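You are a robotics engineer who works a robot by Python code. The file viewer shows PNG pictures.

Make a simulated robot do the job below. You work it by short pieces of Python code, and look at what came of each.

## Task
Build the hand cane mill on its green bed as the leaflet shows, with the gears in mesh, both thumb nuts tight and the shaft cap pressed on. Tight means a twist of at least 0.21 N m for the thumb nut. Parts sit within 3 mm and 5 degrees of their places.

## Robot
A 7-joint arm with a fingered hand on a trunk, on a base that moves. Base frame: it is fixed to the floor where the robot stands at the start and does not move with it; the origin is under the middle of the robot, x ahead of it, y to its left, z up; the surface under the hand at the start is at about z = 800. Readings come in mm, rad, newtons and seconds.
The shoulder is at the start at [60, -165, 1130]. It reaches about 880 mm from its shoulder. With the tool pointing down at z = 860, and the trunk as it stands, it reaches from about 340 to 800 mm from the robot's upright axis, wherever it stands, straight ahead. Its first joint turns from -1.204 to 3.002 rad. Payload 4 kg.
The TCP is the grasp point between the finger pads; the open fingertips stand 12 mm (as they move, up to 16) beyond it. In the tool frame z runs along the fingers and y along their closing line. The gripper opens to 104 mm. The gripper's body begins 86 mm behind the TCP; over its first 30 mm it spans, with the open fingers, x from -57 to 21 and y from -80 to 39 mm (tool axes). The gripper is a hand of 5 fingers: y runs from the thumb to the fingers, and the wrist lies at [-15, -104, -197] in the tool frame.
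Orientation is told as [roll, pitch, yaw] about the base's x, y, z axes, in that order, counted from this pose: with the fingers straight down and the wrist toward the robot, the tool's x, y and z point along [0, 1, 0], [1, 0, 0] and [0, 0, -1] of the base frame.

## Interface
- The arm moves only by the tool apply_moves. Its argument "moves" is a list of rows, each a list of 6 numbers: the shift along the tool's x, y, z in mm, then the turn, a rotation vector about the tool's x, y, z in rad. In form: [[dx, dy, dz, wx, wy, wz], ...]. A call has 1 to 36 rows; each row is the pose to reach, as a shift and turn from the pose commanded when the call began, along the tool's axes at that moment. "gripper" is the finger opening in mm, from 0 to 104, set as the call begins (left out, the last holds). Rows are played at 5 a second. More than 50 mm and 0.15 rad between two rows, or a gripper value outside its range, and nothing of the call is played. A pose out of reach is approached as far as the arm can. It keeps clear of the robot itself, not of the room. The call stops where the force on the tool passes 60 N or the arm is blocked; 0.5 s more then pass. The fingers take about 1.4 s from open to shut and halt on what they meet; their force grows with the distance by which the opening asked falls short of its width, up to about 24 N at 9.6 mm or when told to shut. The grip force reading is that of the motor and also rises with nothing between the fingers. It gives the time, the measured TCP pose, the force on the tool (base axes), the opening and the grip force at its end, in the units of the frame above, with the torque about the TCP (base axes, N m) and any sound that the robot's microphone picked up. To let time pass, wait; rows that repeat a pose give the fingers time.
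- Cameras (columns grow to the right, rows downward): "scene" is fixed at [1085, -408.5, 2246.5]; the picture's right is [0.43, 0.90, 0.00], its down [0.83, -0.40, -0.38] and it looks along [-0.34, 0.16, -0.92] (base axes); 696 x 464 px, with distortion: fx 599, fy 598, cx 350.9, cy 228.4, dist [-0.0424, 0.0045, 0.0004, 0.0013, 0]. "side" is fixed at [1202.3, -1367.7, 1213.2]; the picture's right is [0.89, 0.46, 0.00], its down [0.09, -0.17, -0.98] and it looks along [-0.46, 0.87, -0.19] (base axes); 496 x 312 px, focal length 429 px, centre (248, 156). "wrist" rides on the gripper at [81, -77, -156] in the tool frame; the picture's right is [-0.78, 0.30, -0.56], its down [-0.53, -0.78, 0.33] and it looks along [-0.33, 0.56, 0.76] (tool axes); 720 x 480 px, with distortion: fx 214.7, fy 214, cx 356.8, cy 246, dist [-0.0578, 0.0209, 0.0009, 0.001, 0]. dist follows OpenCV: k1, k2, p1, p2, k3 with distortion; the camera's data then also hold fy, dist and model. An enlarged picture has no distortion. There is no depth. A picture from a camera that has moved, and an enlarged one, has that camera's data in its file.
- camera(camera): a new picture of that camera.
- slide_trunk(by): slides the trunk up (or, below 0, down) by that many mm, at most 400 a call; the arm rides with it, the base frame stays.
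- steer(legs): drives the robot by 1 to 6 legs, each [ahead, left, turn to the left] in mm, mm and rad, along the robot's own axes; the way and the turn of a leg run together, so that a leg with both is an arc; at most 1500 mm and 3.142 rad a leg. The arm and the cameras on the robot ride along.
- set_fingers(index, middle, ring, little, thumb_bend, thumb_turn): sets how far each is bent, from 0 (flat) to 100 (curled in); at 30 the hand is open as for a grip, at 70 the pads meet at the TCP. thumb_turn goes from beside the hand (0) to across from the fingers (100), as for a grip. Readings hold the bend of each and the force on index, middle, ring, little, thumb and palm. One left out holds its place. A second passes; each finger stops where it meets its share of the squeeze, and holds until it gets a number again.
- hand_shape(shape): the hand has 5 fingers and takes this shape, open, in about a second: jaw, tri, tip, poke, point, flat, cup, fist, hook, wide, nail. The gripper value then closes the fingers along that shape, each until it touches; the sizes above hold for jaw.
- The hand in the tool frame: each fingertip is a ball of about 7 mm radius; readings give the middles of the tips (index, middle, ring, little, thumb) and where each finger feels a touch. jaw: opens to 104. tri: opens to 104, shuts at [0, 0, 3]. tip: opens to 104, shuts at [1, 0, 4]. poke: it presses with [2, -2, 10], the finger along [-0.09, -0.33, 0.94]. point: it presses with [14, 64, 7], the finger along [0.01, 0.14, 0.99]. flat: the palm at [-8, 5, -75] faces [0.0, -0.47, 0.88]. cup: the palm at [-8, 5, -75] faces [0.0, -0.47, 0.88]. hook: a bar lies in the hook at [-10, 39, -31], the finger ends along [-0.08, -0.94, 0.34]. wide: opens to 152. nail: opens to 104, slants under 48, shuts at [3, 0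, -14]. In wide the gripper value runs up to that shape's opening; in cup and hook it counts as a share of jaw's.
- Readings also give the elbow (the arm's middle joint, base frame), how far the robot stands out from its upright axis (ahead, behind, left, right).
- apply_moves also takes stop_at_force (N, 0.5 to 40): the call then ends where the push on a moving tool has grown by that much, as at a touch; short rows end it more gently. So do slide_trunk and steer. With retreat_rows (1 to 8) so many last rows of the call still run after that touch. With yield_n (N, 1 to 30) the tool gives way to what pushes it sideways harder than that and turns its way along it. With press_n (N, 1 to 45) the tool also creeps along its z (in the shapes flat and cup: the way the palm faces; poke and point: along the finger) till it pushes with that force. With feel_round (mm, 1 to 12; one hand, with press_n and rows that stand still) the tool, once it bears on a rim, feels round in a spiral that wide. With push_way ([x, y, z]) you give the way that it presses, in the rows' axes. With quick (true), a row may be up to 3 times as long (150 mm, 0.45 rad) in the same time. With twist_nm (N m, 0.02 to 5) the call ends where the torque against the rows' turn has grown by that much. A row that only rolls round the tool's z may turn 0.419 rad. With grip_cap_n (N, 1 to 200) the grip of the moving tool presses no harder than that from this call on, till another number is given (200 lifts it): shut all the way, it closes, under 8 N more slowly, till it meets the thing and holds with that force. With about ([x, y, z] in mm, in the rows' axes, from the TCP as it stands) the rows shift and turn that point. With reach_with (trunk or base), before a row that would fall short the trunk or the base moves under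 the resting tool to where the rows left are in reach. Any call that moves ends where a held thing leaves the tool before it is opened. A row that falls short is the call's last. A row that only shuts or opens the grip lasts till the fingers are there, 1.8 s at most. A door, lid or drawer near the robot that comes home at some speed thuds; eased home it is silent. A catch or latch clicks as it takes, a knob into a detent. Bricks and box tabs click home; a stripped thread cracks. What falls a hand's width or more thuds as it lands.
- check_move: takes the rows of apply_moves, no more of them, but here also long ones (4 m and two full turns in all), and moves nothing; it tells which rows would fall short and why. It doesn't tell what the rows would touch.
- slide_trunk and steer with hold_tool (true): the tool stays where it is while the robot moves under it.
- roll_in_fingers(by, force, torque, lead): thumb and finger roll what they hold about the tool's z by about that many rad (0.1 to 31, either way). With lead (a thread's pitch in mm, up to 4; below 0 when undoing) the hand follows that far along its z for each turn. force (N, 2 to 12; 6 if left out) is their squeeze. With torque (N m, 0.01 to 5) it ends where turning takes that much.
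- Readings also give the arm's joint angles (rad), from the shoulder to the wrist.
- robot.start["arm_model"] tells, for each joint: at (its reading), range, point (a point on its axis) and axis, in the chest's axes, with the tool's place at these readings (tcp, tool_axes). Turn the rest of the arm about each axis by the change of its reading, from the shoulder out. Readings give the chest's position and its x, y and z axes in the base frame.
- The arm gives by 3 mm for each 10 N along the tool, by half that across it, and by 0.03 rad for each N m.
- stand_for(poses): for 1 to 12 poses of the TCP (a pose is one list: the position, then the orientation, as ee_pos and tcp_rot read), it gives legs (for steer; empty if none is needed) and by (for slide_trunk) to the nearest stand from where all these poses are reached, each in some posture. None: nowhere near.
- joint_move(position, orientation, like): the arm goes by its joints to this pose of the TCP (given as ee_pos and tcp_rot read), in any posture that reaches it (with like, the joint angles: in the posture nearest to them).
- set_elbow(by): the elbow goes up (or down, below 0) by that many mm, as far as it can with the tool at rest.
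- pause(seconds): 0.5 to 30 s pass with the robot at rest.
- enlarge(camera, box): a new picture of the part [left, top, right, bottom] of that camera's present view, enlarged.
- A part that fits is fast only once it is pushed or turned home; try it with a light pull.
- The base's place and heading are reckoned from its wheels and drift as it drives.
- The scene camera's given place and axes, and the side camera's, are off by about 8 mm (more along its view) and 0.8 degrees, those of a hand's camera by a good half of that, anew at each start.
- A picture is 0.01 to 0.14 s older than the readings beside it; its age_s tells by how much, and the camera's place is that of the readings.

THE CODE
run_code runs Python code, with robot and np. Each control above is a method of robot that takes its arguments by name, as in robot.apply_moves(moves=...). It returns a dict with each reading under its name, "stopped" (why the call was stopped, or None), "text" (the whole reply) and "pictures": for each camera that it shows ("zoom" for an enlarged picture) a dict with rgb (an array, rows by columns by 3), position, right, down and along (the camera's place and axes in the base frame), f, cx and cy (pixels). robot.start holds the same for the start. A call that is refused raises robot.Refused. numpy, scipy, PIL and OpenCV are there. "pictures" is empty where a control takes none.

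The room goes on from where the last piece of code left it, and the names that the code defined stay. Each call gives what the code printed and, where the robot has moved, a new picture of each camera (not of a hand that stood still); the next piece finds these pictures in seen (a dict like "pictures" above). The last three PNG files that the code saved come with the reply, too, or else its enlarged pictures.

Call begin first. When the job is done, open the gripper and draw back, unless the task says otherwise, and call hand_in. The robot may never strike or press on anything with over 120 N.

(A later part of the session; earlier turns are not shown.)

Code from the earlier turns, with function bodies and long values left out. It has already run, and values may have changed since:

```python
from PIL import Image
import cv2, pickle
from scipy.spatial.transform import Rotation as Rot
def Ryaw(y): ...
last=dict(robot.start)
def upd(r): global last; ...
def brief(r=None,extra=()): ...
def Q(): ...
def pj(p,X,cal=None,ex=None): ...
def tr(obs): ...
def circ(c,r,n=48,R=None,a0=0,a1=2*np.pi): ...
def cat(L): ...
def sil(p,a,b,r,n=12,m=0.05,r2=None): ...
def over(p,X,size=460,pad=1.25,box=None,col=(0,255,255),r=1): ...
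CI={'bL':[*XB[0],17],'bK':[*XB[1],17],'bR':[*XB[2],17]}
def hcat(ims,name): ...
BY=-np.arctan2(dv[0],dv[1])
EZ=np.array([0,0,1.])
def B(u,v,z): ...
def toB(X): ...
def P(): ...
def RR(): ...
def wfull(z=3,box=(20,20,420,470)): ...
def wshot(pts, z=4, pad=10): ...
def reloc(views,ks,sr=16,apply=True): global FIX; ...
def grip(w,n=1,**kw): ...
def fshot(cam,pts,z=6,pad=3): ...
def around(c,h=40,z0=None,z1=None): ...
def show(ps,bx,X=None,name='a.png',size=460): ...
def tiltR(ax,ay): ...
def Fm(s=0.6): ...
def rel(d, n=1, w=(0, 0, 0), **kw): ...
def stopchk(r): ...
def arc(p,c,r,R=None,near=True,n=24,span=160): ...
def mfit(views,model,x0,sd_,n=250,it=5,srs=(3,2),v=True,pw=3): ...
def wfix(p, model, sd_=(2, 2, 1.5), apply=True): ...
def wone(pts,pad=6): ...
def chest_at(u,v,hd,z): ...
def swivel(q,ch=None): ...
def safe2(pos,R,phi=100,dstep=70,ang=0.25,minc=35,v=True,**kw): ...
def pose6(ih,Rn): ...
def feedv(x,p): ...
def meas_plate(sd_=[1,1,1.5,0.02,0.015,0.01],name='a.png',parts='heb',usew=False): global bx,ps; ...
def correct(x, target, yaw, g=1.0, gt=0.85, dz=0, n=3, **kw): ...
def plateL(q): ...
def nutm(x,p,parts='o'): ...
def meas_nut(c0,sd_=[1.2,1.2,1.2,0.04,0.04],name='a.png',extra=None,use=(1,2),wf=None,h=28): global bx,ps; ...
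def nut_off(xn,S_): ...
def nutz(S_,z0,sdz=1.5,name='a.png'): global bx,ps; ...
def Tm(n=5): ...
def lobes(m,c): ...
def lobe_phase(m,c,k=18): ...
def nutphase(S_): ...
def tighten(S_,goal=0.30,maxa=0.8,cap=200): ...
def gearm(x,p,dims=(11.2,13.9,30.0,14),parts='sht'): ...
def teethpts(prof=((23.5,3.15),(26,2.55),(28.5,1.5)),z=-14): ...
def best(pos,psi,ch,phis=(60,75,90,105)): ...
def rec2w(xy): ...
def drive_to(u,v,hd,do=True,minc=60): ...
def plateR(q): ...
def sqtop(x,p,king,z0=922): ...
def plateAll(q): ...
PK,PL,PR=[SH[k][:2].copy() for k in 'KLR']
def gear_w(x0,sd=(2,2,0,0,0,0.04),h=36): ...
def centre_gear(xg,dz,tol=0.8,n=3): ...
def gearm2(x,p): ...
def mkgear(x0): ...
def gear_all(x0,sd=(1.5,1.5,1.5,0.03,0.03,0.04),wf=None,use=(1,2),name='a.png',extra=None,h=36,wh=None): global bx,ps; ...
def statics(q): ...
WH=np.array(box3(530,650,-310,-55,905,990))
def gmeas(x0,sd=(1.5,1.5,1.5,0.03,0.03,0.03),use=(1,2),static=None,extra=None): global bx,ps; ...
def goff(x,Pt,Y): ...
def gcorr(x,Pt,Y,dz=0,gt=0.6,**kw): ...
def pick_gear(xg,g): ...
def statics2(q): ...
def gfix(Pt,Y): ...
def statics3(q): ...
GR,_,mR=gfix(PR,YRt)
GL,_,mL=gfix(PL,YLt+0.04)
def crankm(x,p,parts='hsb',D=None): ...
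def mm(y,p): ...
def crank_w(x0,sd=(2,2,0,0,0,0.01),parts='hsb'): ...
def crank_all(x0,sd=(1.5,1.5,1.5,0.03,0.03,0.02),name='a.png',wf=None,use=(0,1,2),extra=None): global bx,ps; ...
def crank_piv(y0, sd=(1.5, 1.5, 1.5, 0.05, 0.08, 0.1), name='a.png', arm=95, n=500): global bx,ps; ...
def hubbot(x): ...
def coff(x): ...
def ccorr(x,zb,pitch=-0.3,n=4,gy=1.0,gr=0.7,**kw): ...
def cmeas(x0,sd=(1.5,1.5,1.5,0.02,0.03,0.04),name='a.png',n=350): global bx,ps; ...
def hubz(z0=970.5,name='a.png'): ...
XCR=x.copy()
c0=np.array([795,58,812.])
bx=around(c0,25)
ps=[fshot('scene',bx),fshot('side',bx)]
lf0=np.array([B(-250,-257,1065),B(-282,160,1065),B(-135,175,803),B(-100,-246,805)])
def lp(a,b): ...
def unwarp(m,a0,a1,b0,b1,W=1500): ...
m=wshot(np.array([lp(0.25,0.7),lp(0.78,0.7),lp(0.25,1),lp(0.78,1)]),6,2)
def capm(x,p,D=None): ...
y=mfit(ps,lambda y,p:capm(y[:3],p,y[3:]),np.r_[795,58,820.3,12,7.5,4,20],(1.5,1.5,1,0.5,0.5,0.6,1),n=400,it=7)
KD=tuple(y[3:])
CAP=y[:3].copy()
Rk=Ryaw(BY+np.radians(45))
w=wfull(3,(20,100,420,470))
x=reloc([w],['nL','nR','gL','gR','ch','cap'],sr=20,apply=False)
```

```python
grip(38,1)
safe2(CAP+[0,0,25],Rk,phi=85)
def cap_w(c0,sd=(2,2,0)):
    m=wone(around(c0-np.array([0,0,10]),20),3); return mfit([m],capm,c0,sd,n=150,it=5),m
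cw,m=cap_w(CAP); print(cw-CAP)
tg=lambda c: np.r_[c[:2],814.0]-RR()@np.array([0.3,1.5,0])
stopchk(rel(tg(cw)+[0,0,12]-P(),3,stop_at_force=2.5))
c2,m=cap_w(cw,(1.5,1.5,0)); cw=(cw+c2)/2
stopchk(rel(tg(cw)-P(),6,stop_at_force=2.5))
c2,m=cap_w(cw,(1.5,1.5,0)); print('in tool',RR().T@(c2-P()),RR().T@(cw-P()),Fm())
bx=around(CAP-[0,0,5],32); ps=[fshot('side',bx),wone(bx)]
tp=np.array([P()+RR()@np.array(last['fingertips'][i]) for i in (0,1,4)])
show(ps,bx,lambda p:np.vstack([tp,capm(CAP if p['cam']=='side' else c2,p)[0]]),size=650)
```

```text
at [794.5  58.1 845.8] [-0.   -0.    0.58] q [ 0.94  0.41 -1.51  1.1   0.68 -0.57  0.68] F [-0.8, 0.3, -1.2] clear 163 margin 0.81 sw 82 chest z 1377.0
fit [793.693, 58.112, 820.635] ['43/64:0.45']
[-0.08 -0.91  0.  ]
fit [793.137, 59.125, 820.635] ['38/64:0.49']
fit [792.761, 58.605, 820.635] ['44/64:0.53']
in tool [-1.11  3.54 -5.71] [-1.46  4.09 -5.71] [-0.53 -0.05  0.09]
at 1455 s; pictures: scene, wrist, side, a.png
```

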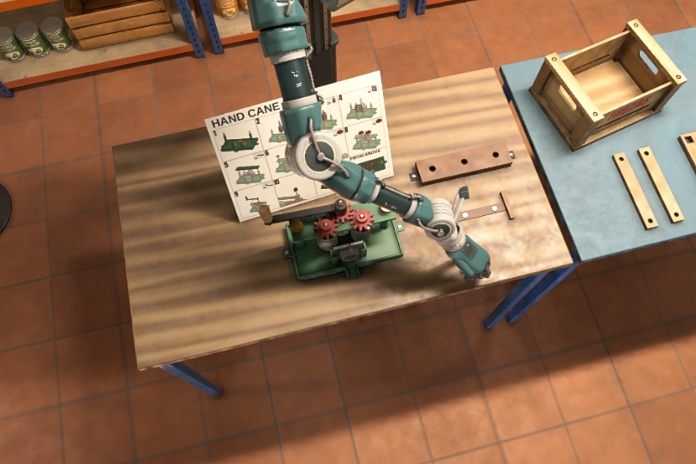

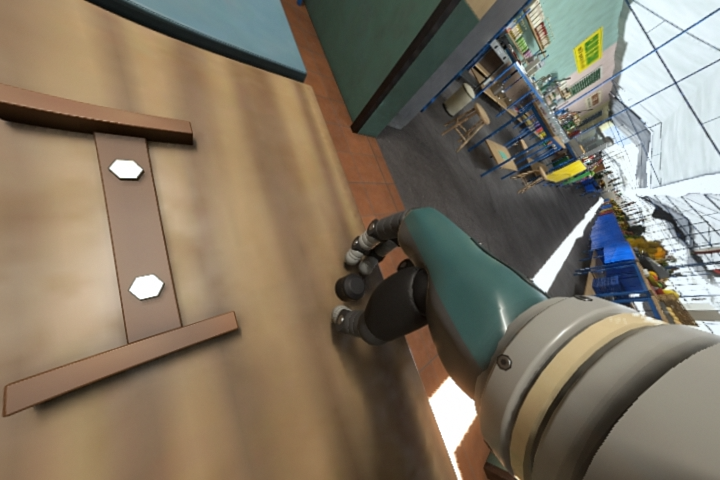

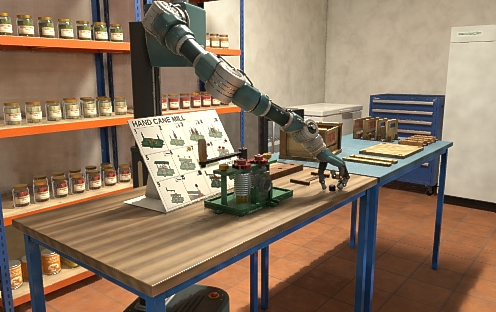

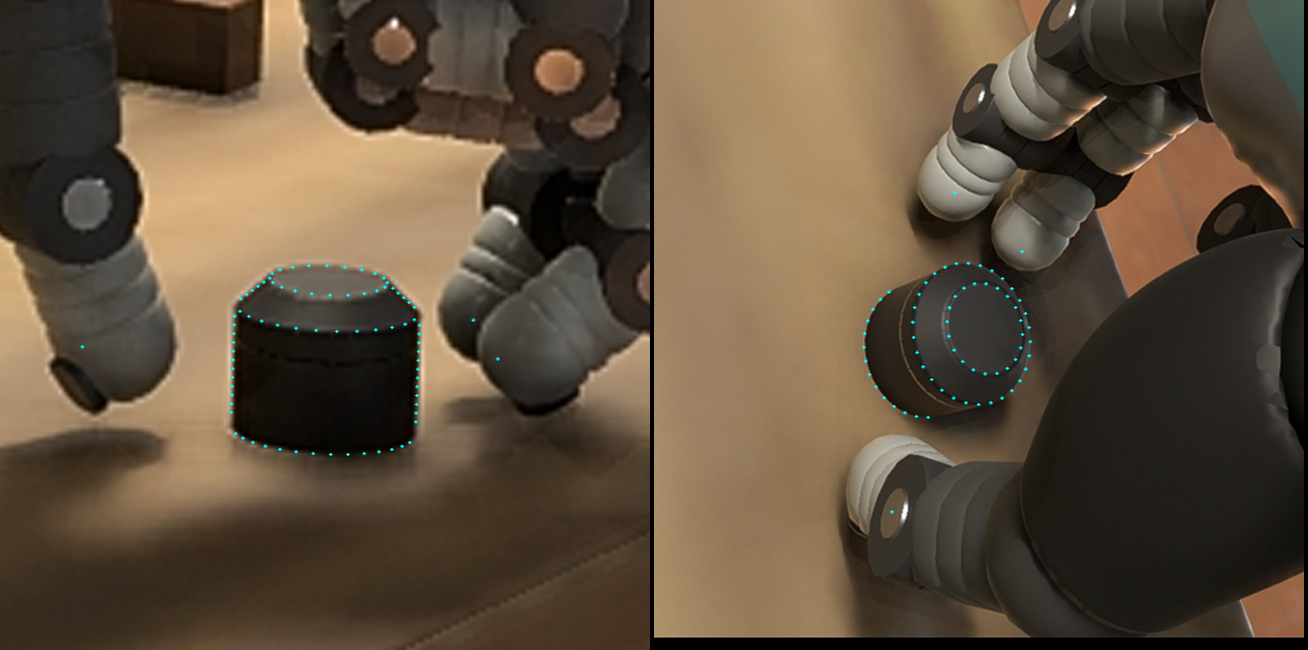

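```python
stopchk(rel(np.array([0,0,-1.5])+RR()@np.array([-0.5,0,0]),2,stop_at_force=2.5))
grip(27,1); grip(4,4,grip_cap_n=12); brief(extra=('finger forces','fingertips','touch'))
stopchk(rel([0,0,25],5)); print(Fm())
def cap_all(x0,sd=(1.5,1.5,1.5,0.04,0.04),use=(1,2),wf=None,name='a.png',extra=None,h=28):
    global ps,bx
    bx=around(x0[:3]-np.array([0,0,14]),h); ps=[fshot('scene',bx),fshot('side',bx),wone(bx,3)]
    if wf is not None:
        pf=wone(WH,3); wfix(pf,wf,(2,2,0.7)); ps[2]['fix']=pf['fix']
    x=mfit([ps[i] for i in use],capm,x0,sd,n=300,it=6)
    if name: show(ps,bx,lambda p:capm(x,p)[0] if extra is None else np.vstack([capm(x,p)[0],extra(p)]),name,size=520)
    return x
xk=cap_all(np.r_[CAP+[0,0,25],0,0],sd=(2,2,1.5,0.05,0.05)); print(RR().T@(xk[:3]-P()),np.degrees(xk[3:]),last['finger forces'],last['fingertips'])
```

```text
t 1458.3 pos [792.6, 56.5, 815.4] rot [-0.004, -0.006, 0.583] F [0.1, -0.7, 0.7] T [0.0, 0.05, -0.04] w 16.8 gf 9.0 stop None finger forces [3.3, 4.6, 0.0, 0.1, 8.2, 0.0] fingertips [[7.7, 15.1, 3.5], [-9.0, 15.9, 4.0], [-24.2, -7.7, -62.0], [-35.9, -8.0, -66.6], [0.3, -16.7, 2.6]] touch [[4.9, 10.8, 3.3], [-6.7, 10.6, 3.2], None, None, [-0.3, -9.9, 2.3]]
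[ 0.16  0.33 -0.19]
fit [793.781, 59.893, 846.137, 0.005, 0.035] ['54/80:0.54', '41/64:0.79']
[ 0.21  3.14 -7.92] [0.3  2.02] [3.2, 4.9, 0.0, 0.0, 8.1, 0.1] [[7.9, 15.4, 3.9], [-9.0, 15.9, 4.0], [-25.3, -4.7, -65.8], [-36.5, -5.5, -71.0], [0.4, -14.6, 2.6]]
at 1460 s; pictures: scene, wrist, side, a.png
```

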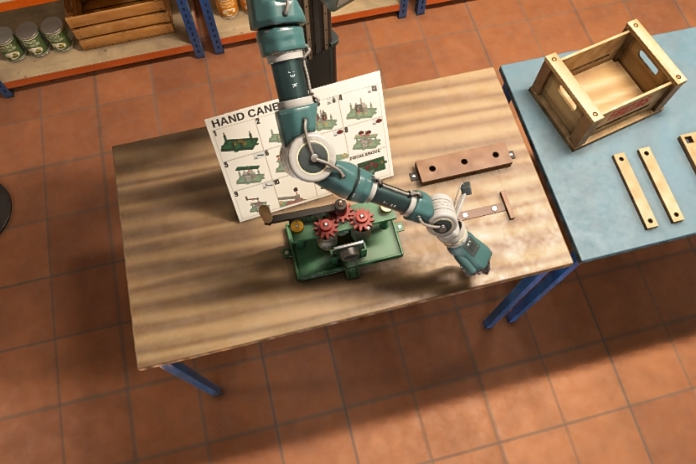

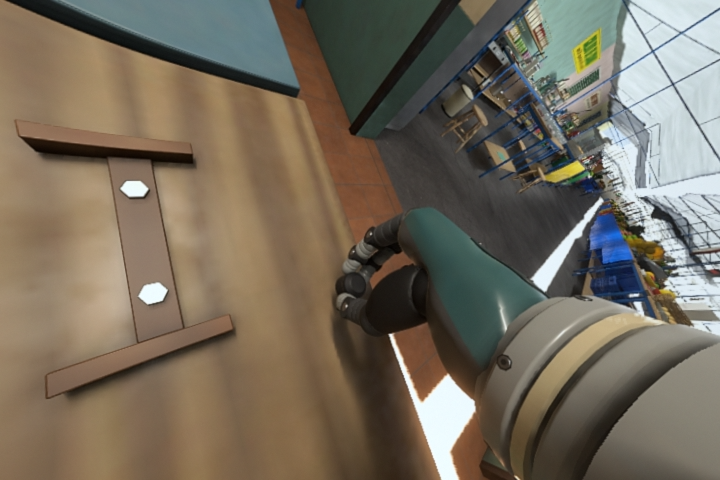

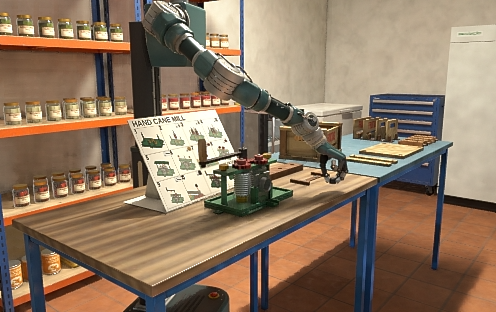

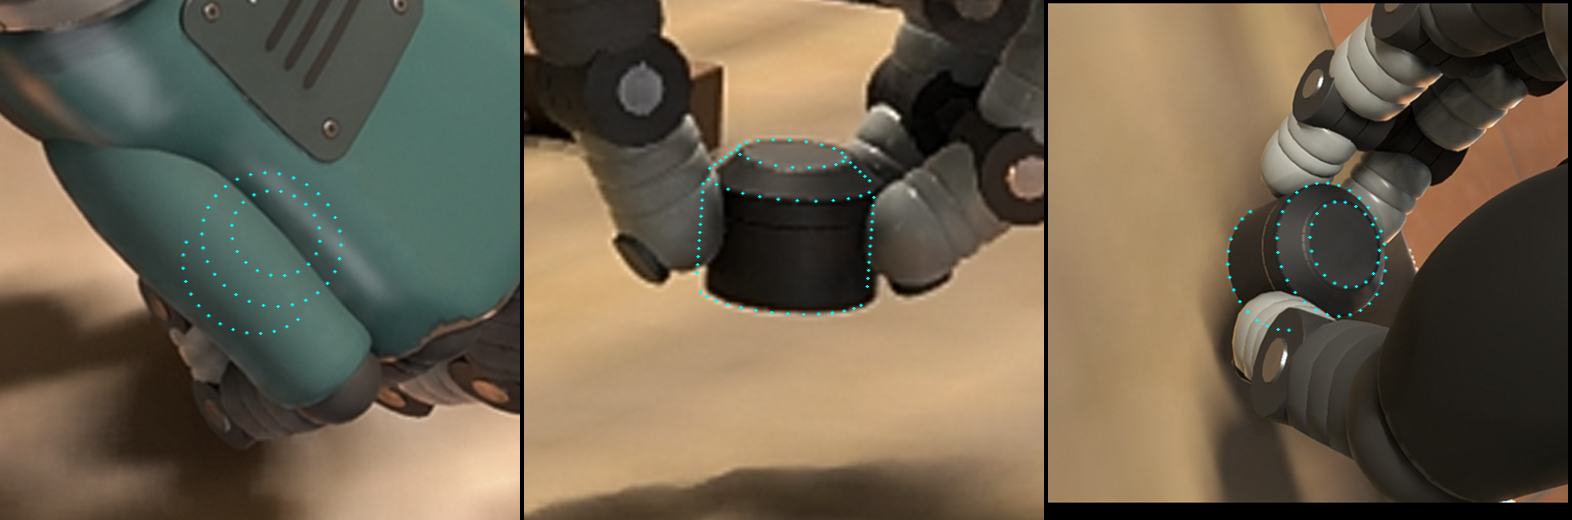

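```python
safe2(CAP+[-10,-10,110],Rk,phi=88,v=False,step=20)
safe2(B(110,150,1060),Rk,phi=90,v=False,step=20)
print(best(np.r_[PK,990],45,chest_at(-525,10,0.2,1375)))
drive_to(-525,10,0.2)
print(toB(P()).round(),last['finger forces'])
safe2(np.r_[PK,1035]-Rk@np.array([0.3,2,0]),Rk,phi=90,step=20)
def statics4(q):
    L=[plateAll(q)[0][:60],plateAll(q)[1][:60]]
    return cat([tuple(L),gearm(GR,q,parts='t'),gearm(GL,q,parts='th'),circ(CI['nL'][:3],14.85,24),circ(CI['nR'][:3],14.85,24),circ(XCR[:3],13.8,24)])
pf=wone(WH,3); d=wfix(pf,statics4,(3,3,1)); print(d)
hcat([over(pf,statics4(pf)[0],900,1.2)],'a.png')
```

```text
sw60 m0.48 cl48 e0 q2 0.87 | sw75 m0.48 cl98 e0 q2 1.07 | sw90 m0.48 cl130 e0 q2 1.21 | sw105 m0.48 cl130 e0 q2 1.23
[[224, 110, 153, 1062], [222, 99, 145, 1062], [219, 87, 137, 1062], [217, 76, 128, 1062], [215, 65, 120, 1062], [212, 53, 111, 1062], [210, 42, 103, 1062], [207, 31, 95, 1062], [207, 31, 95, 1062], [207, 31, 95, 1062], [207, 30, 95, 1062], [207, 30, 95, 1062], [207, 30, 96, 1062], [207, 30, 96, 1062]]
[[-95.95699285276025, -23.252163029515316, 0.0]]
t 1471.7 pos [636.0, -100.9, 1061.5] rot [0.002, -0.004, 0.578] F [1.1, -0.5, -0.1] T [-0.02, 0.01, 0.01] w 16.0 gf 8.6 stop None robot x, y, heading [78.3, -64.4, 0.193]
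[  33.   92. 1060.] [3.9, 4.6, 0.0, 0.0, 8.0, 0.0]
at [ 569.2 -182.5 1034.9] [-0.    0.    0.59] q [ 1.17  1.3  -1.6   2.15  0.81 -0.76  0.74] F [0.7, 0.2, 0.3] clear 153 margin 0.37 sw 97 chest z 1372.9
fit [0.458, 0.205, 0.187] ['211/308:0.45']
[0.46 0.21 0.19]
at 1475 s; pictures: scene, wrist, side, a.png
```

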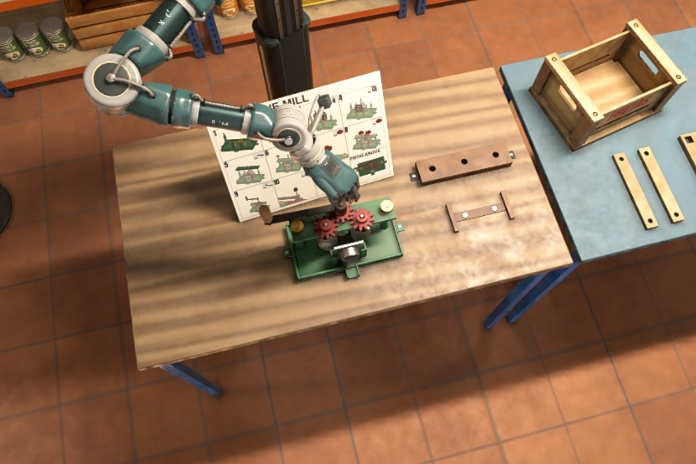

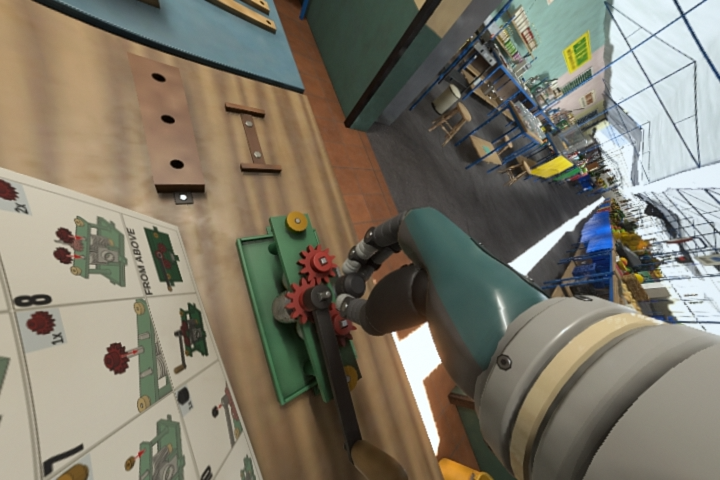

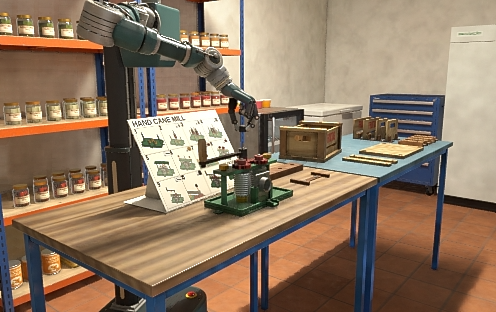

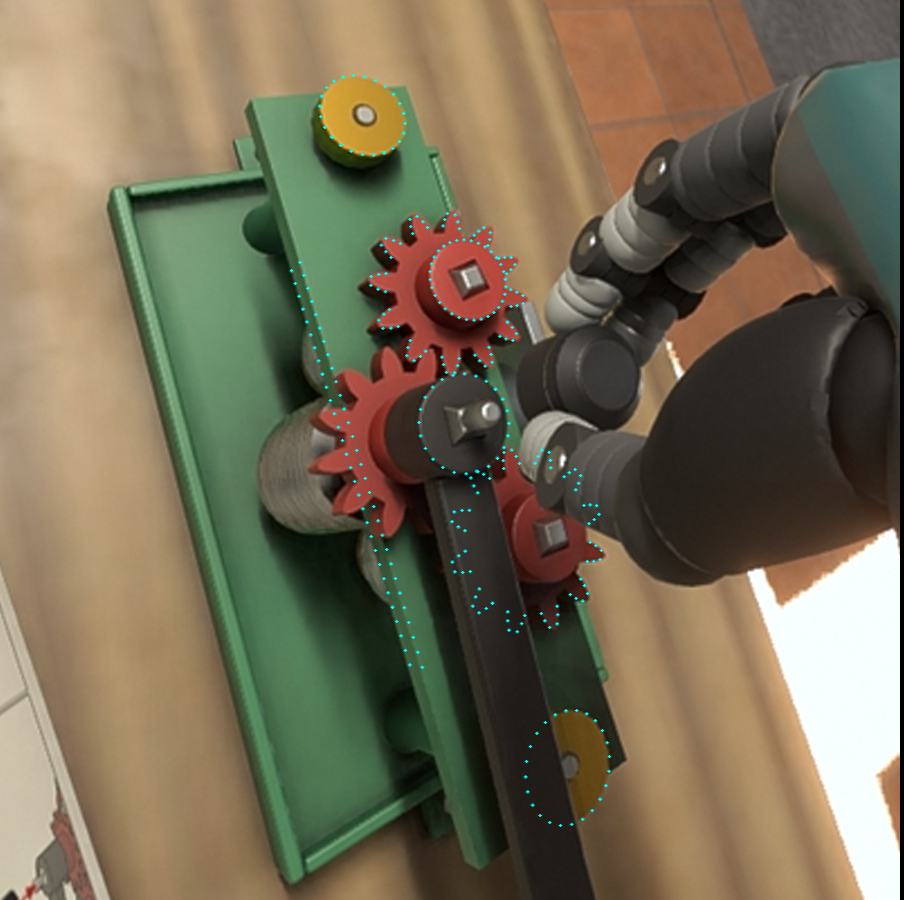

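```python
def pinm(y,p):
    c=np.array(y[:3]); L=[sil(p,c-EZ*2.5,c-EZ*11,3.5,10)]
    L.append(circ(c,2.4,14) if p['cam']!='side' else arc(p,c,2.4,None,False,6,120))
    return cat(L)
bxp=around(np.r_[PK,980],14); pS=fshot('side',bxp); pW=wone(bxp,3); pW['fix']=pf['fix']; pC=fshot('scene',bxp)
PIN=mfit([pS,pW],pinm,np.r_[PK,986.4],(0.7,0.7,0.5),n=200,it=5); print(PIN-np.r_[PK,986.4])
hcat([over(p,pinm(PIN,p)[0],420,1.0,box=bxp) for p in (pC,pS,pW)],'b.png')
stopchk(rel([0,0,1003-P()[2]],6,stop_at_force=2.5))
def capoff(x):
    b=x[:3]-tiltR(x[3],x[4])[:,2]*20.1; print('  cap bottom off',(b[:2]-PIN[:2]).round(2),'z %.1f top %.1f'%(b[2],x[2]),'tilt',np.degrees(x[3:5]).round(1),last['force'],last['finger forces']); return b
xk=cap_all(np.r_[P()+RR()@np.array([0.3,2,-7]),0,0],sd=(1.5,1.5,1.5,0.04,0.04),wf=statics4,extra=lambda p:pinm(PIN,p)[0]); capoff(xk)
```

```text
fit [570.342, -179.519, 986.404] ['25/26:0.04', '14/34:0.49']
[-0.22  0.84  0.  ]
fit [-0.261, 2.039, 0.585] ['194/308:0.47']
fit [571.309, -181.16, 1010.473, 0.046, 0.019] ['59/80:0.39', '39/64:0.68']
  cap bottom off [ 0.59 -0.71] z 990.4 top 1010.5 tilt [2.7 1.1] [-0.5, -0.4, -1.0] [4.8, 5.1, 0.1, 0.1, 8.0, 0.1]
at 1477 s; pictures: scene, wrist, side, b.png, a.png
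```

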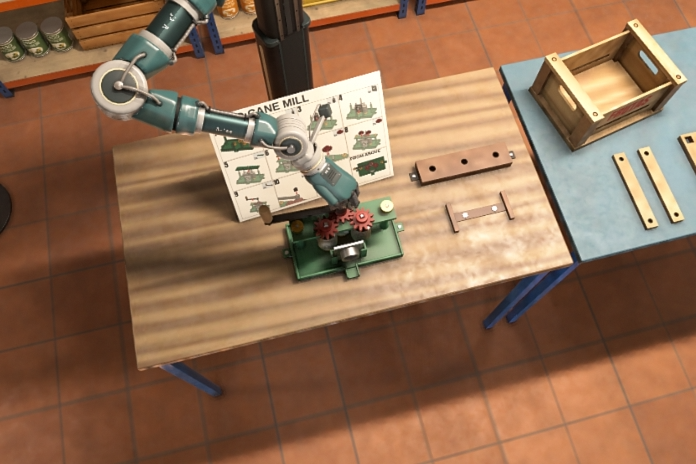

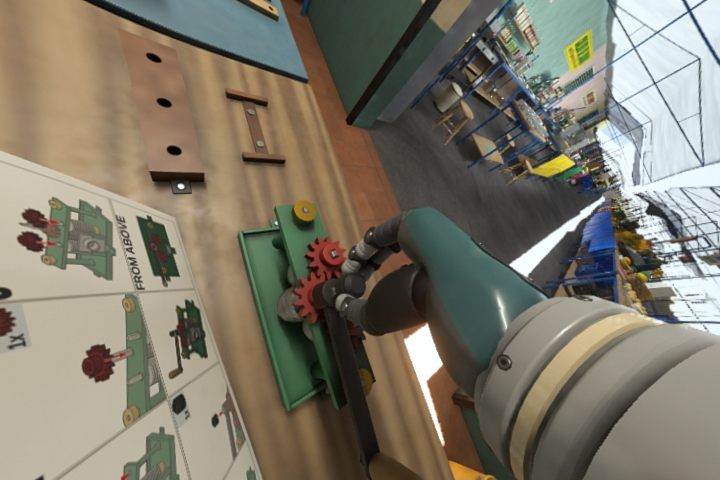

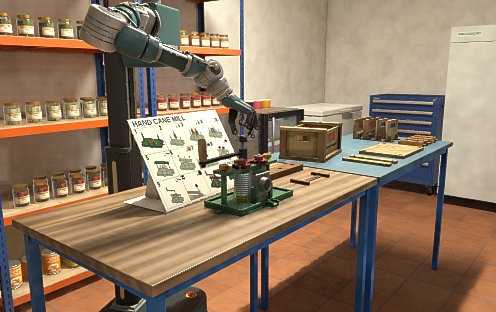

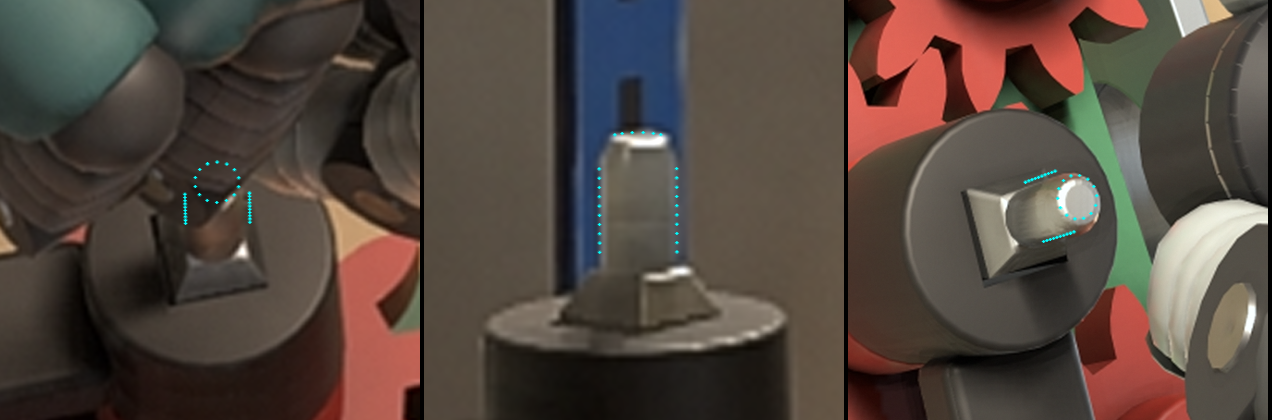

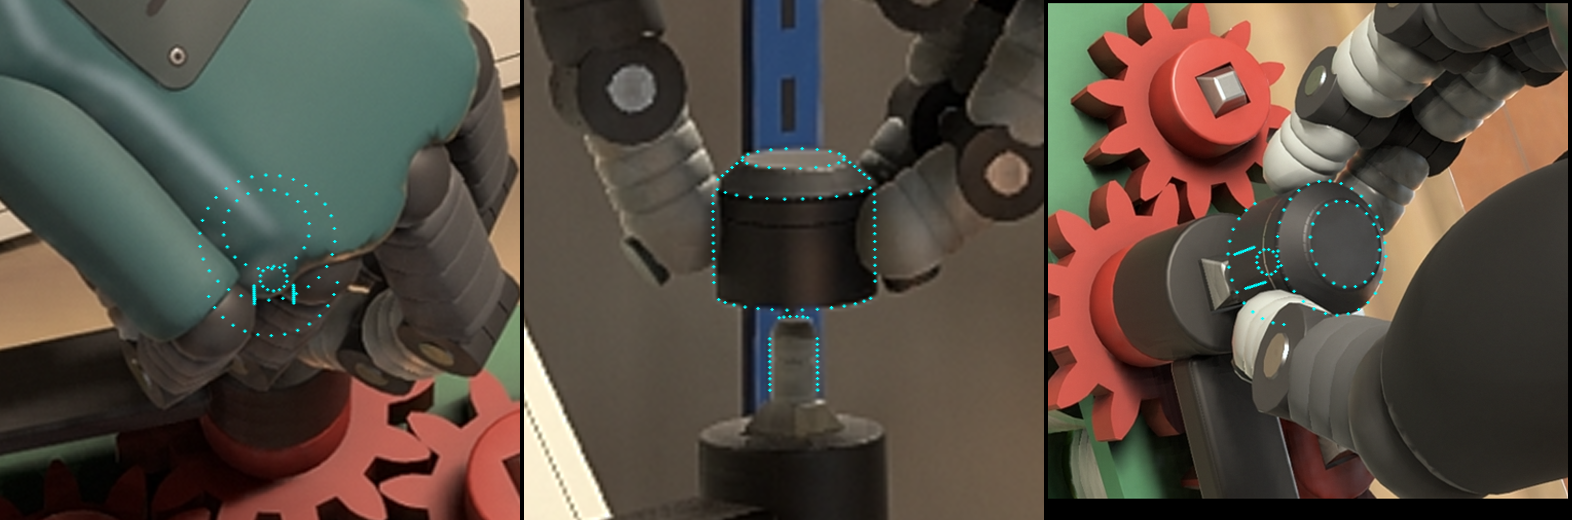

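```python
PIN=np.r_[570.4,-179.9,986.4]
def capm2(x,p):
    r,rt,hc,H=KD; c=np.array(x[:3]); R=tiltR(x[3],x[4]); a=R[:,2]
    if p['cam']=='side': return cat([circ(c,rt,20,R),sil(p,c-a*(H-5),c-a*(H-0.7),r,6),arc(p,c-a*H,r,R,n=18,span=150),arc(p,c-a*hc,r,R,n=14,span=130),arc(p,c-a*7.8,r,R,n=10,span=100)])
    return cat([circ(c,rt,24,R),circ(c-a*hc,r,36,R),arc(p,c-a*H,r,R,n=18,span=150),arc(p,c-a*7.8,r,R,n=12,span=120)])
def capfit(x0,name='a.png',sd=(1,1,1,0.03,0.03)):
    global ps,bx
    bx=around(x0[:3]-np.array([0,0,20]),26); pS=fshot('side',bx); pW=wone(bx,3)
    pf=wone(WH,3); wfix(pf,statics4,(2,2,0.7)); pW['fix']=pf['fix']
    hubw=lambda q:cat([circ(XCR[:3],13.8,40,tiltR(XCR[3],XCR[4])),sil(q,XCR[:3]-EZ*3,XCR[:3]-EZ*24,13.9,10)])
    wfix(pW,hubw,(0.5,0.5,0))
    # y[5:8]: extra shift of the wrist view only
    def md(y,p): return capm2(np.r_[y[:3]+(EZ*y[5] if p['cam']=='wrist' else 0),y[3:5]],p)
    y=mfit([pS,pW],md,np.r_[x0,0],np.r_[sd,0.15],n=400,it=7)
    ps=[pS,pW]
    if name: show(ps,bx,lambda p:np.vstack([md(y,p)[0],pinm(PIN,p)[0]]+([hubw(p)[0]] if p['cam']=='wrist' else [])),name,size=700)
    capoff(y[:5]); return y[:5]
xk=capfit(xk)
```

```text
fit [-0.272, 2.043, 0.578] ['193/308:0.46']
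fit [-0.2, -0.484, 0.0] ['29/60:0.56']
fit [571.977, -181.907, 1010.703, 0.056, 0.02, -1.55] ['64/74:0.35', '65/90:0.33']
  cap bottom off [ 1.18 -0.88] z 990.6 top 1010.7 tilt [3.2 1.1] [-0.5, -0.4, -1.0] [4.8, 5.1, 0.1, 0.1, 8.0, 0.1]
at 1477 s; pictures: a.png
```

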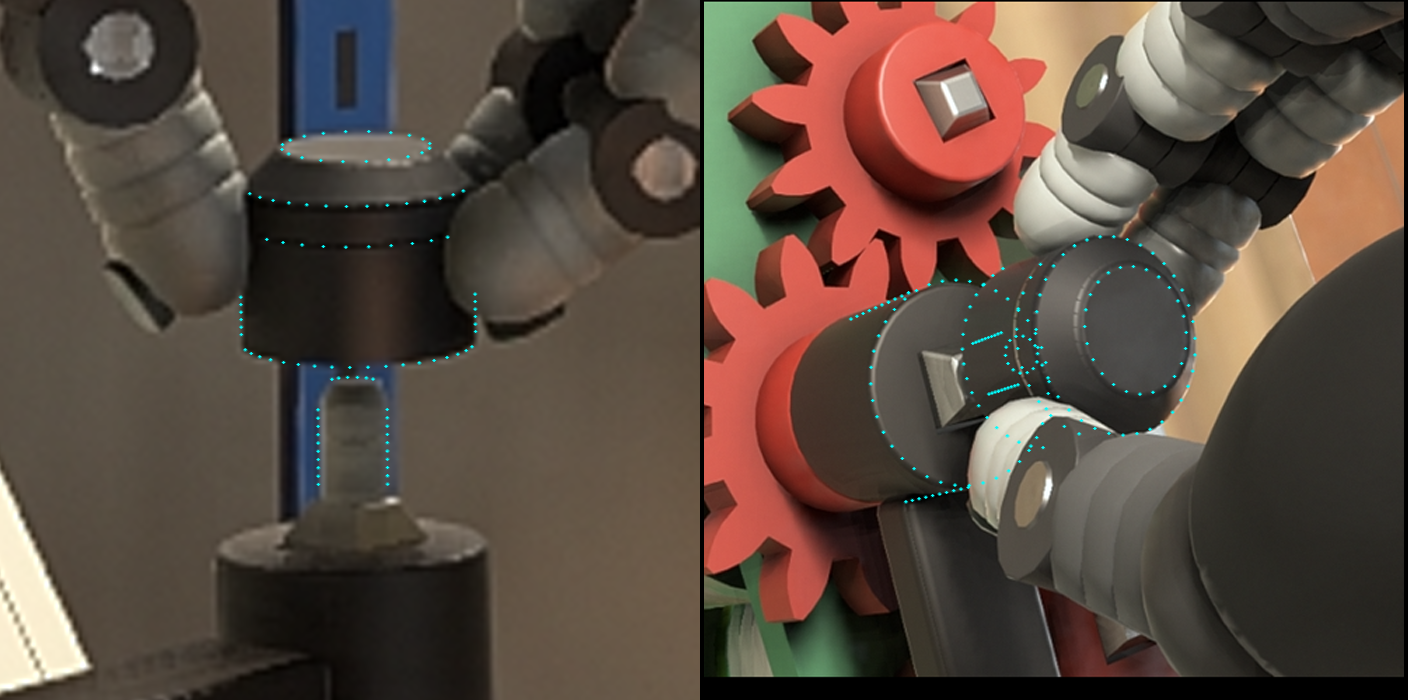

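```python
def kcorr(x,zb,gt=0.85,**kw):
    b=x[:3]-tiltR(x[3],x[4])[:,2]*20.1; w=np.r_[-x[3]*gt,-x[4]*gt,0]; Rw=Rot.from_rotvec(w).as_matrix()
    tg=np.r_[PIN[:2],zb]; r=rel(tg+Rw@(P()-b)-P(),3,w,**kw)
    return r,np.r_[tg+Rw@(x[:3]-b),x[3:5]+w[:2]]
r,x0=kcorr(xk,989,stop_at_force=2.5); stopchk(r)
xk=capfit(x0)
b=xk[:3]-tiltR(xk[3],xk[4])[:,2]*20.1
if np.linalg.norm(b[:2]-PIN[:2])>0.5 or np.linalg.norm(xk[3:])>0.02:
    r,x0=kcorr(xk,988.5,gt=0.7,stop_at_force=2.5); stopchk(r); xk=capfit(x0)
```

```text
fit [0.429, 0.022, 0.644] ['197/308:0.47']
fit [-0.194, -0.086, 0.0] ['30/60:0.45']
fit [570.152, -180.015, 1010.103, 0.009, 0.006, -0.977] ['64/74:0.25', '65/90:0.28']
  cap bottom off [-0.36  0.06] z 990.0 top 1010.1 tilt [0.5 0.3] [-0.6, 0.4, -0.7] [4.8, 5.2, 0.1, 0.0, 7.9, 0.1]
at 1478 s; pictures: scene, wrist, side, a.png
```

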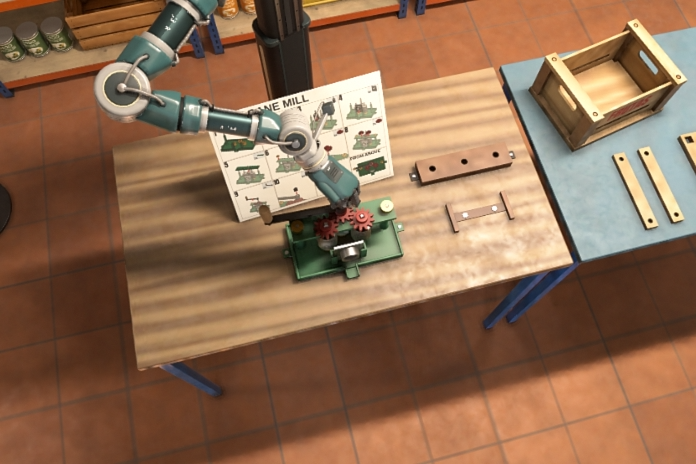

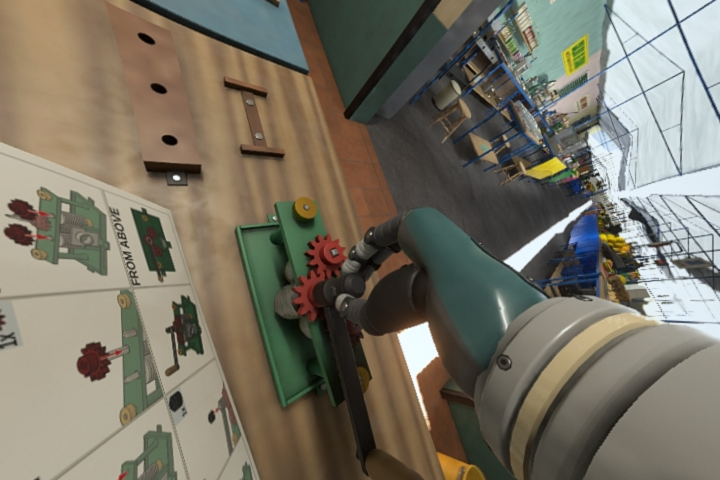

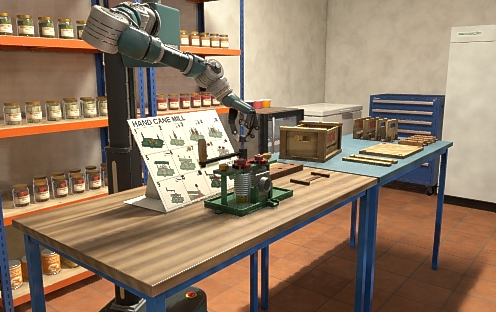

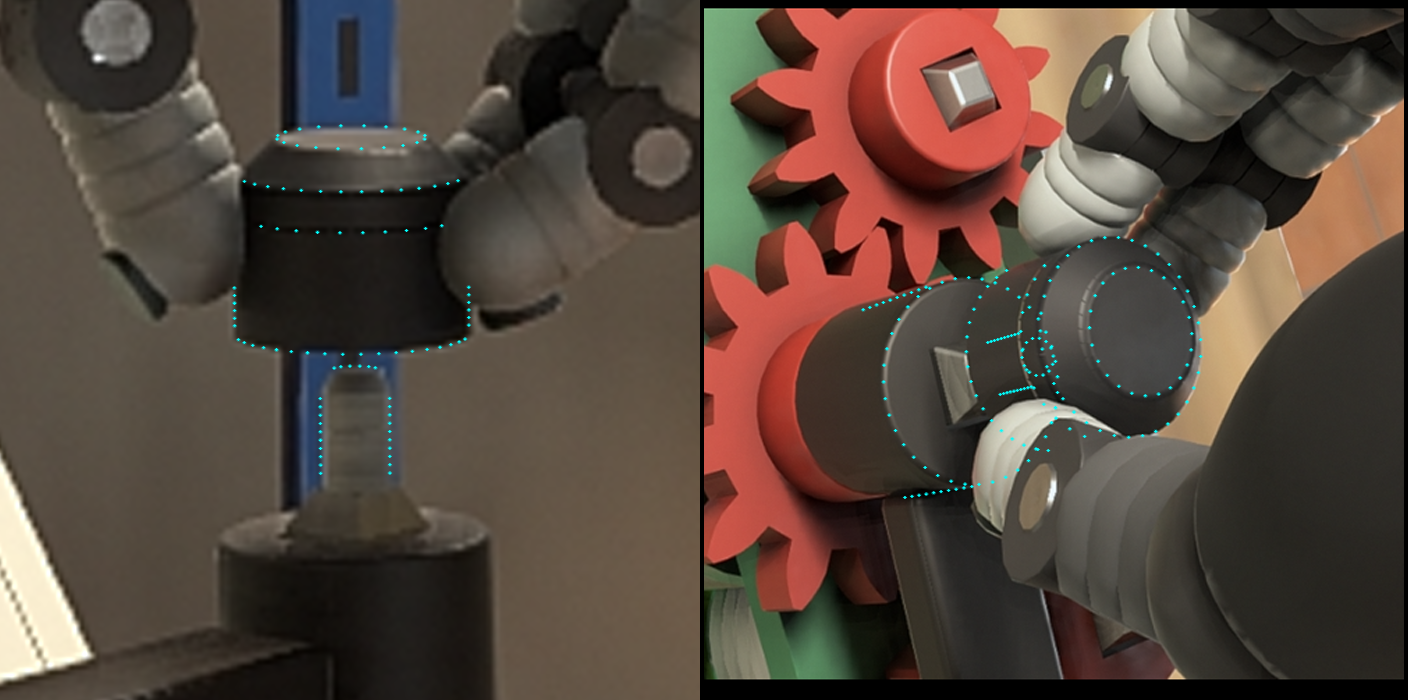

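```python
z0=P()[2]; r=rel([0.3,0,-17],24,stop_at_force=3); brief(extra=('finger forces','sound')); print('went',z0-P()[2],Fm())
xk=capfit(np.r_[PIN[:2],xk[2]-(z0-P()[2]),xk[3:]],sd=(1,1,1.5,0.03,0.03))
```

```text
t 1483.1 pos [568.7, -183.6, 986.1] rot [-0.049, 0.013, 0.587] F [0.2, 0.0, 1.8] T [-0.01, -0.02, 0.0] w 17.8 gf 10.6 stop stopped in row 24: the force on the tool changed by as much as was asked; the commanded pose now lies on the row's line, as far along as the tool got finger forces [5.1, 6.3, 0.0, 0.0, 10.3, 0.0] sound None
went 17.299999999999955 [-0.37 -0.62  0.18]
fit [0.677, -0.579, 0.644] ['179/308:0.41']
fit [-0.17, -0.156, 0.0] ['23/60:0.36']
fit [571.033, -180.042, 994.687, 0.003, 0.022, -0.683] ['61/74:0.35', '60/90:0.40']
  cap bottom off [ 0.2  -0.07] z 974.6 top 994.7 tilt [0.2 1.2] [-0.9, -1.4, -0.2] [4.8, 5.9, 0.0, 0.0, 10.4, 0.0]
at 1484 s; pictures: scene, wrist, side, a.png
```

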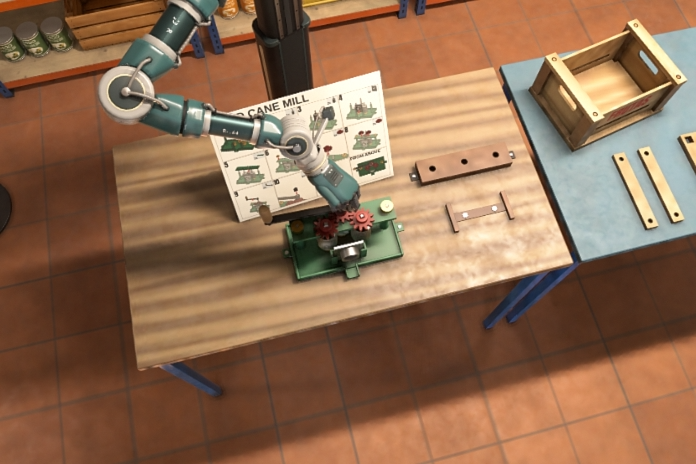

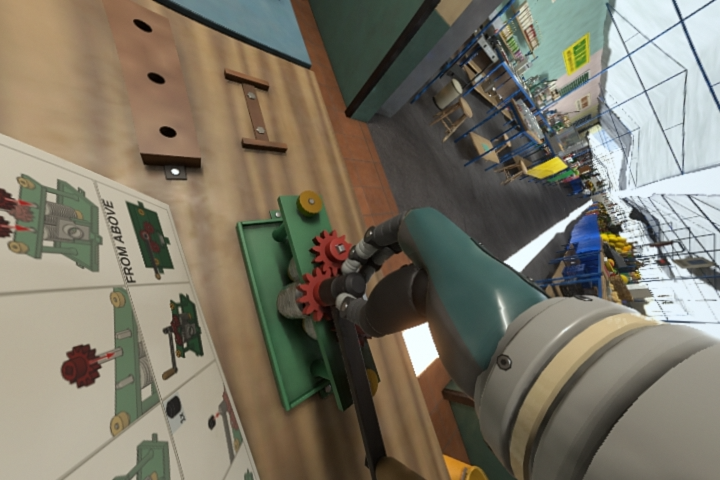

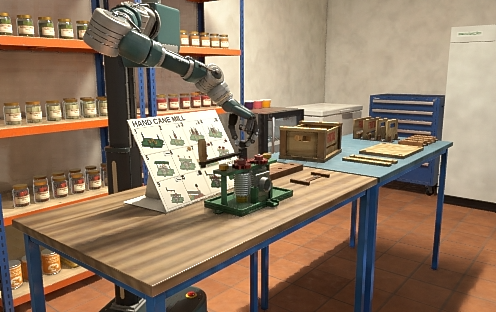

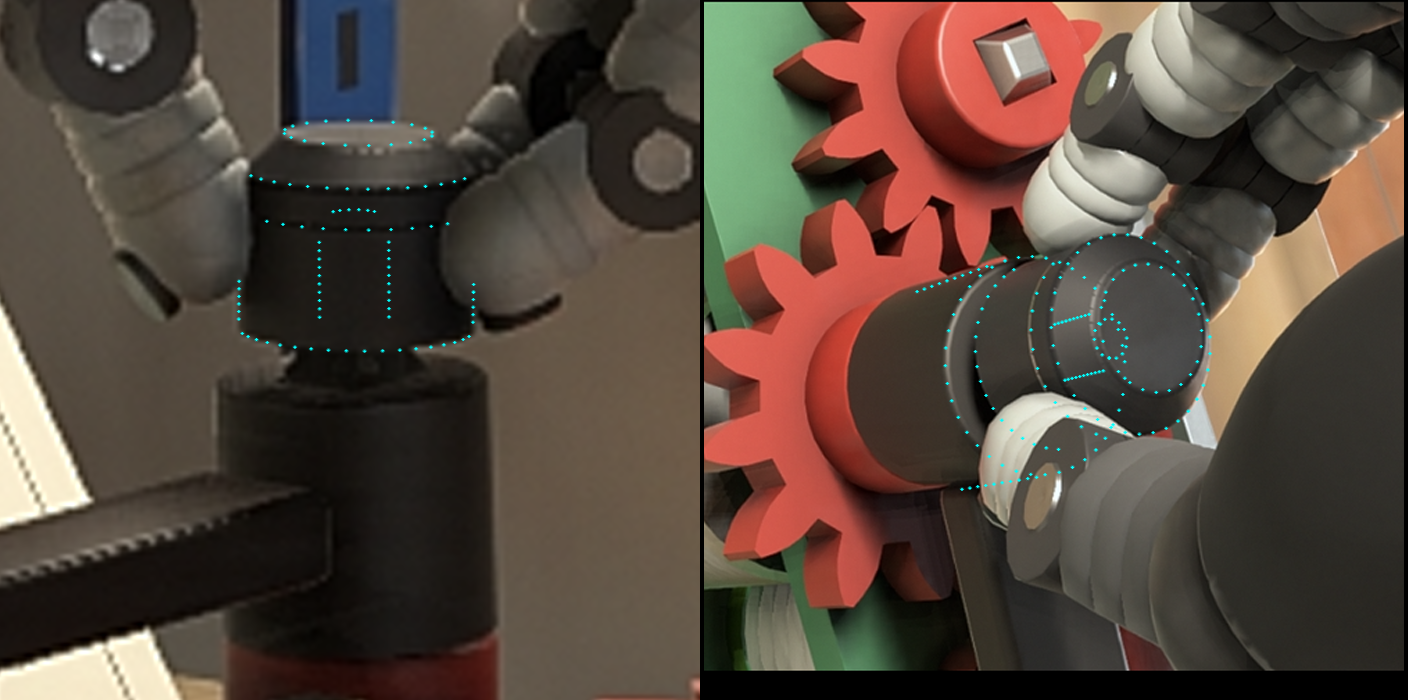

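```python
grip(22,1); grip(36,2); print(Fm(),last['finger forces'])
stopchk(rel([0,0,18],4,stop_at_force=2.5)); stopchk(rel([0,0,40],3,stop_at_force=4))
def capside(z0=994.6,name='a.png'):
    bx=around(np.r_[PIN[:2],980],24); pS=fshot('side',bx)
    def md(y,p):
        r,rt,hc,H=KD; c=np.array(y[:3]); R=tiltR(y[3],y[4]); a=R[:,2]
        return cat([circ(c,rt,20,R),sil(p,c-a*(hc+1),c-a*(H-0.7),r,12),arc(p,c-a*H,r,R,n=18,span=150),arc(p,c-a*hc,r,R,n=14,span=130),arc(p,c-a*7.8,r,R,n=10,span=100)])
    y=mfit([pS],md,np.r_[PIN[:2],z0,0,0],(0.5,0,0.8,0.02,0.02),n=300,it=6,v=False)
    print('  cap top z %.2f'%y[2],'lat off %.2f'%((y[0]-PIN[0])*0.89),'tilt',np.degrees(y[3:]).round(1))
    if name: show([pS,wone(bx,3)],bx,lambda p:md(y,p)[0] if p['cam']=='side' else np.array([[0,0,-1e5]]),name,size=650)
    return y
y0=capside()
upd(robot.hand_shape(shape='poke')); brief(extra=('fingertips','bend'))
```

```text
[ 0.16  0.15 -0.13] [0.0, 0.0, 0.0, 0.0, 0.1, 0.1]
  cap top z 994.67 lat off -0.13 tilt [-1.  -1.2]
t 1491.5 pos [569.3, -181.5, 1043.4] rot [-0.047, 0.011, 0.587] F [-1.4, -0.2, 0.5] T [0.04, 0.03, -0.05] w 0.0 gf 0.1 stop None fingertips [[2.4, 4.4, 4.2], [-9.0, -3.4, -42.3], [-24.3, -6.8, -50.4], [-37.3, -8.6, -56.7], [9.8, 0.3, -37.0]] bend [70.0, 90.0, 92.0, 93.0, 100.0, 96.0]
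at 1491 s; pictures: scene, wrist, side, a.png
```

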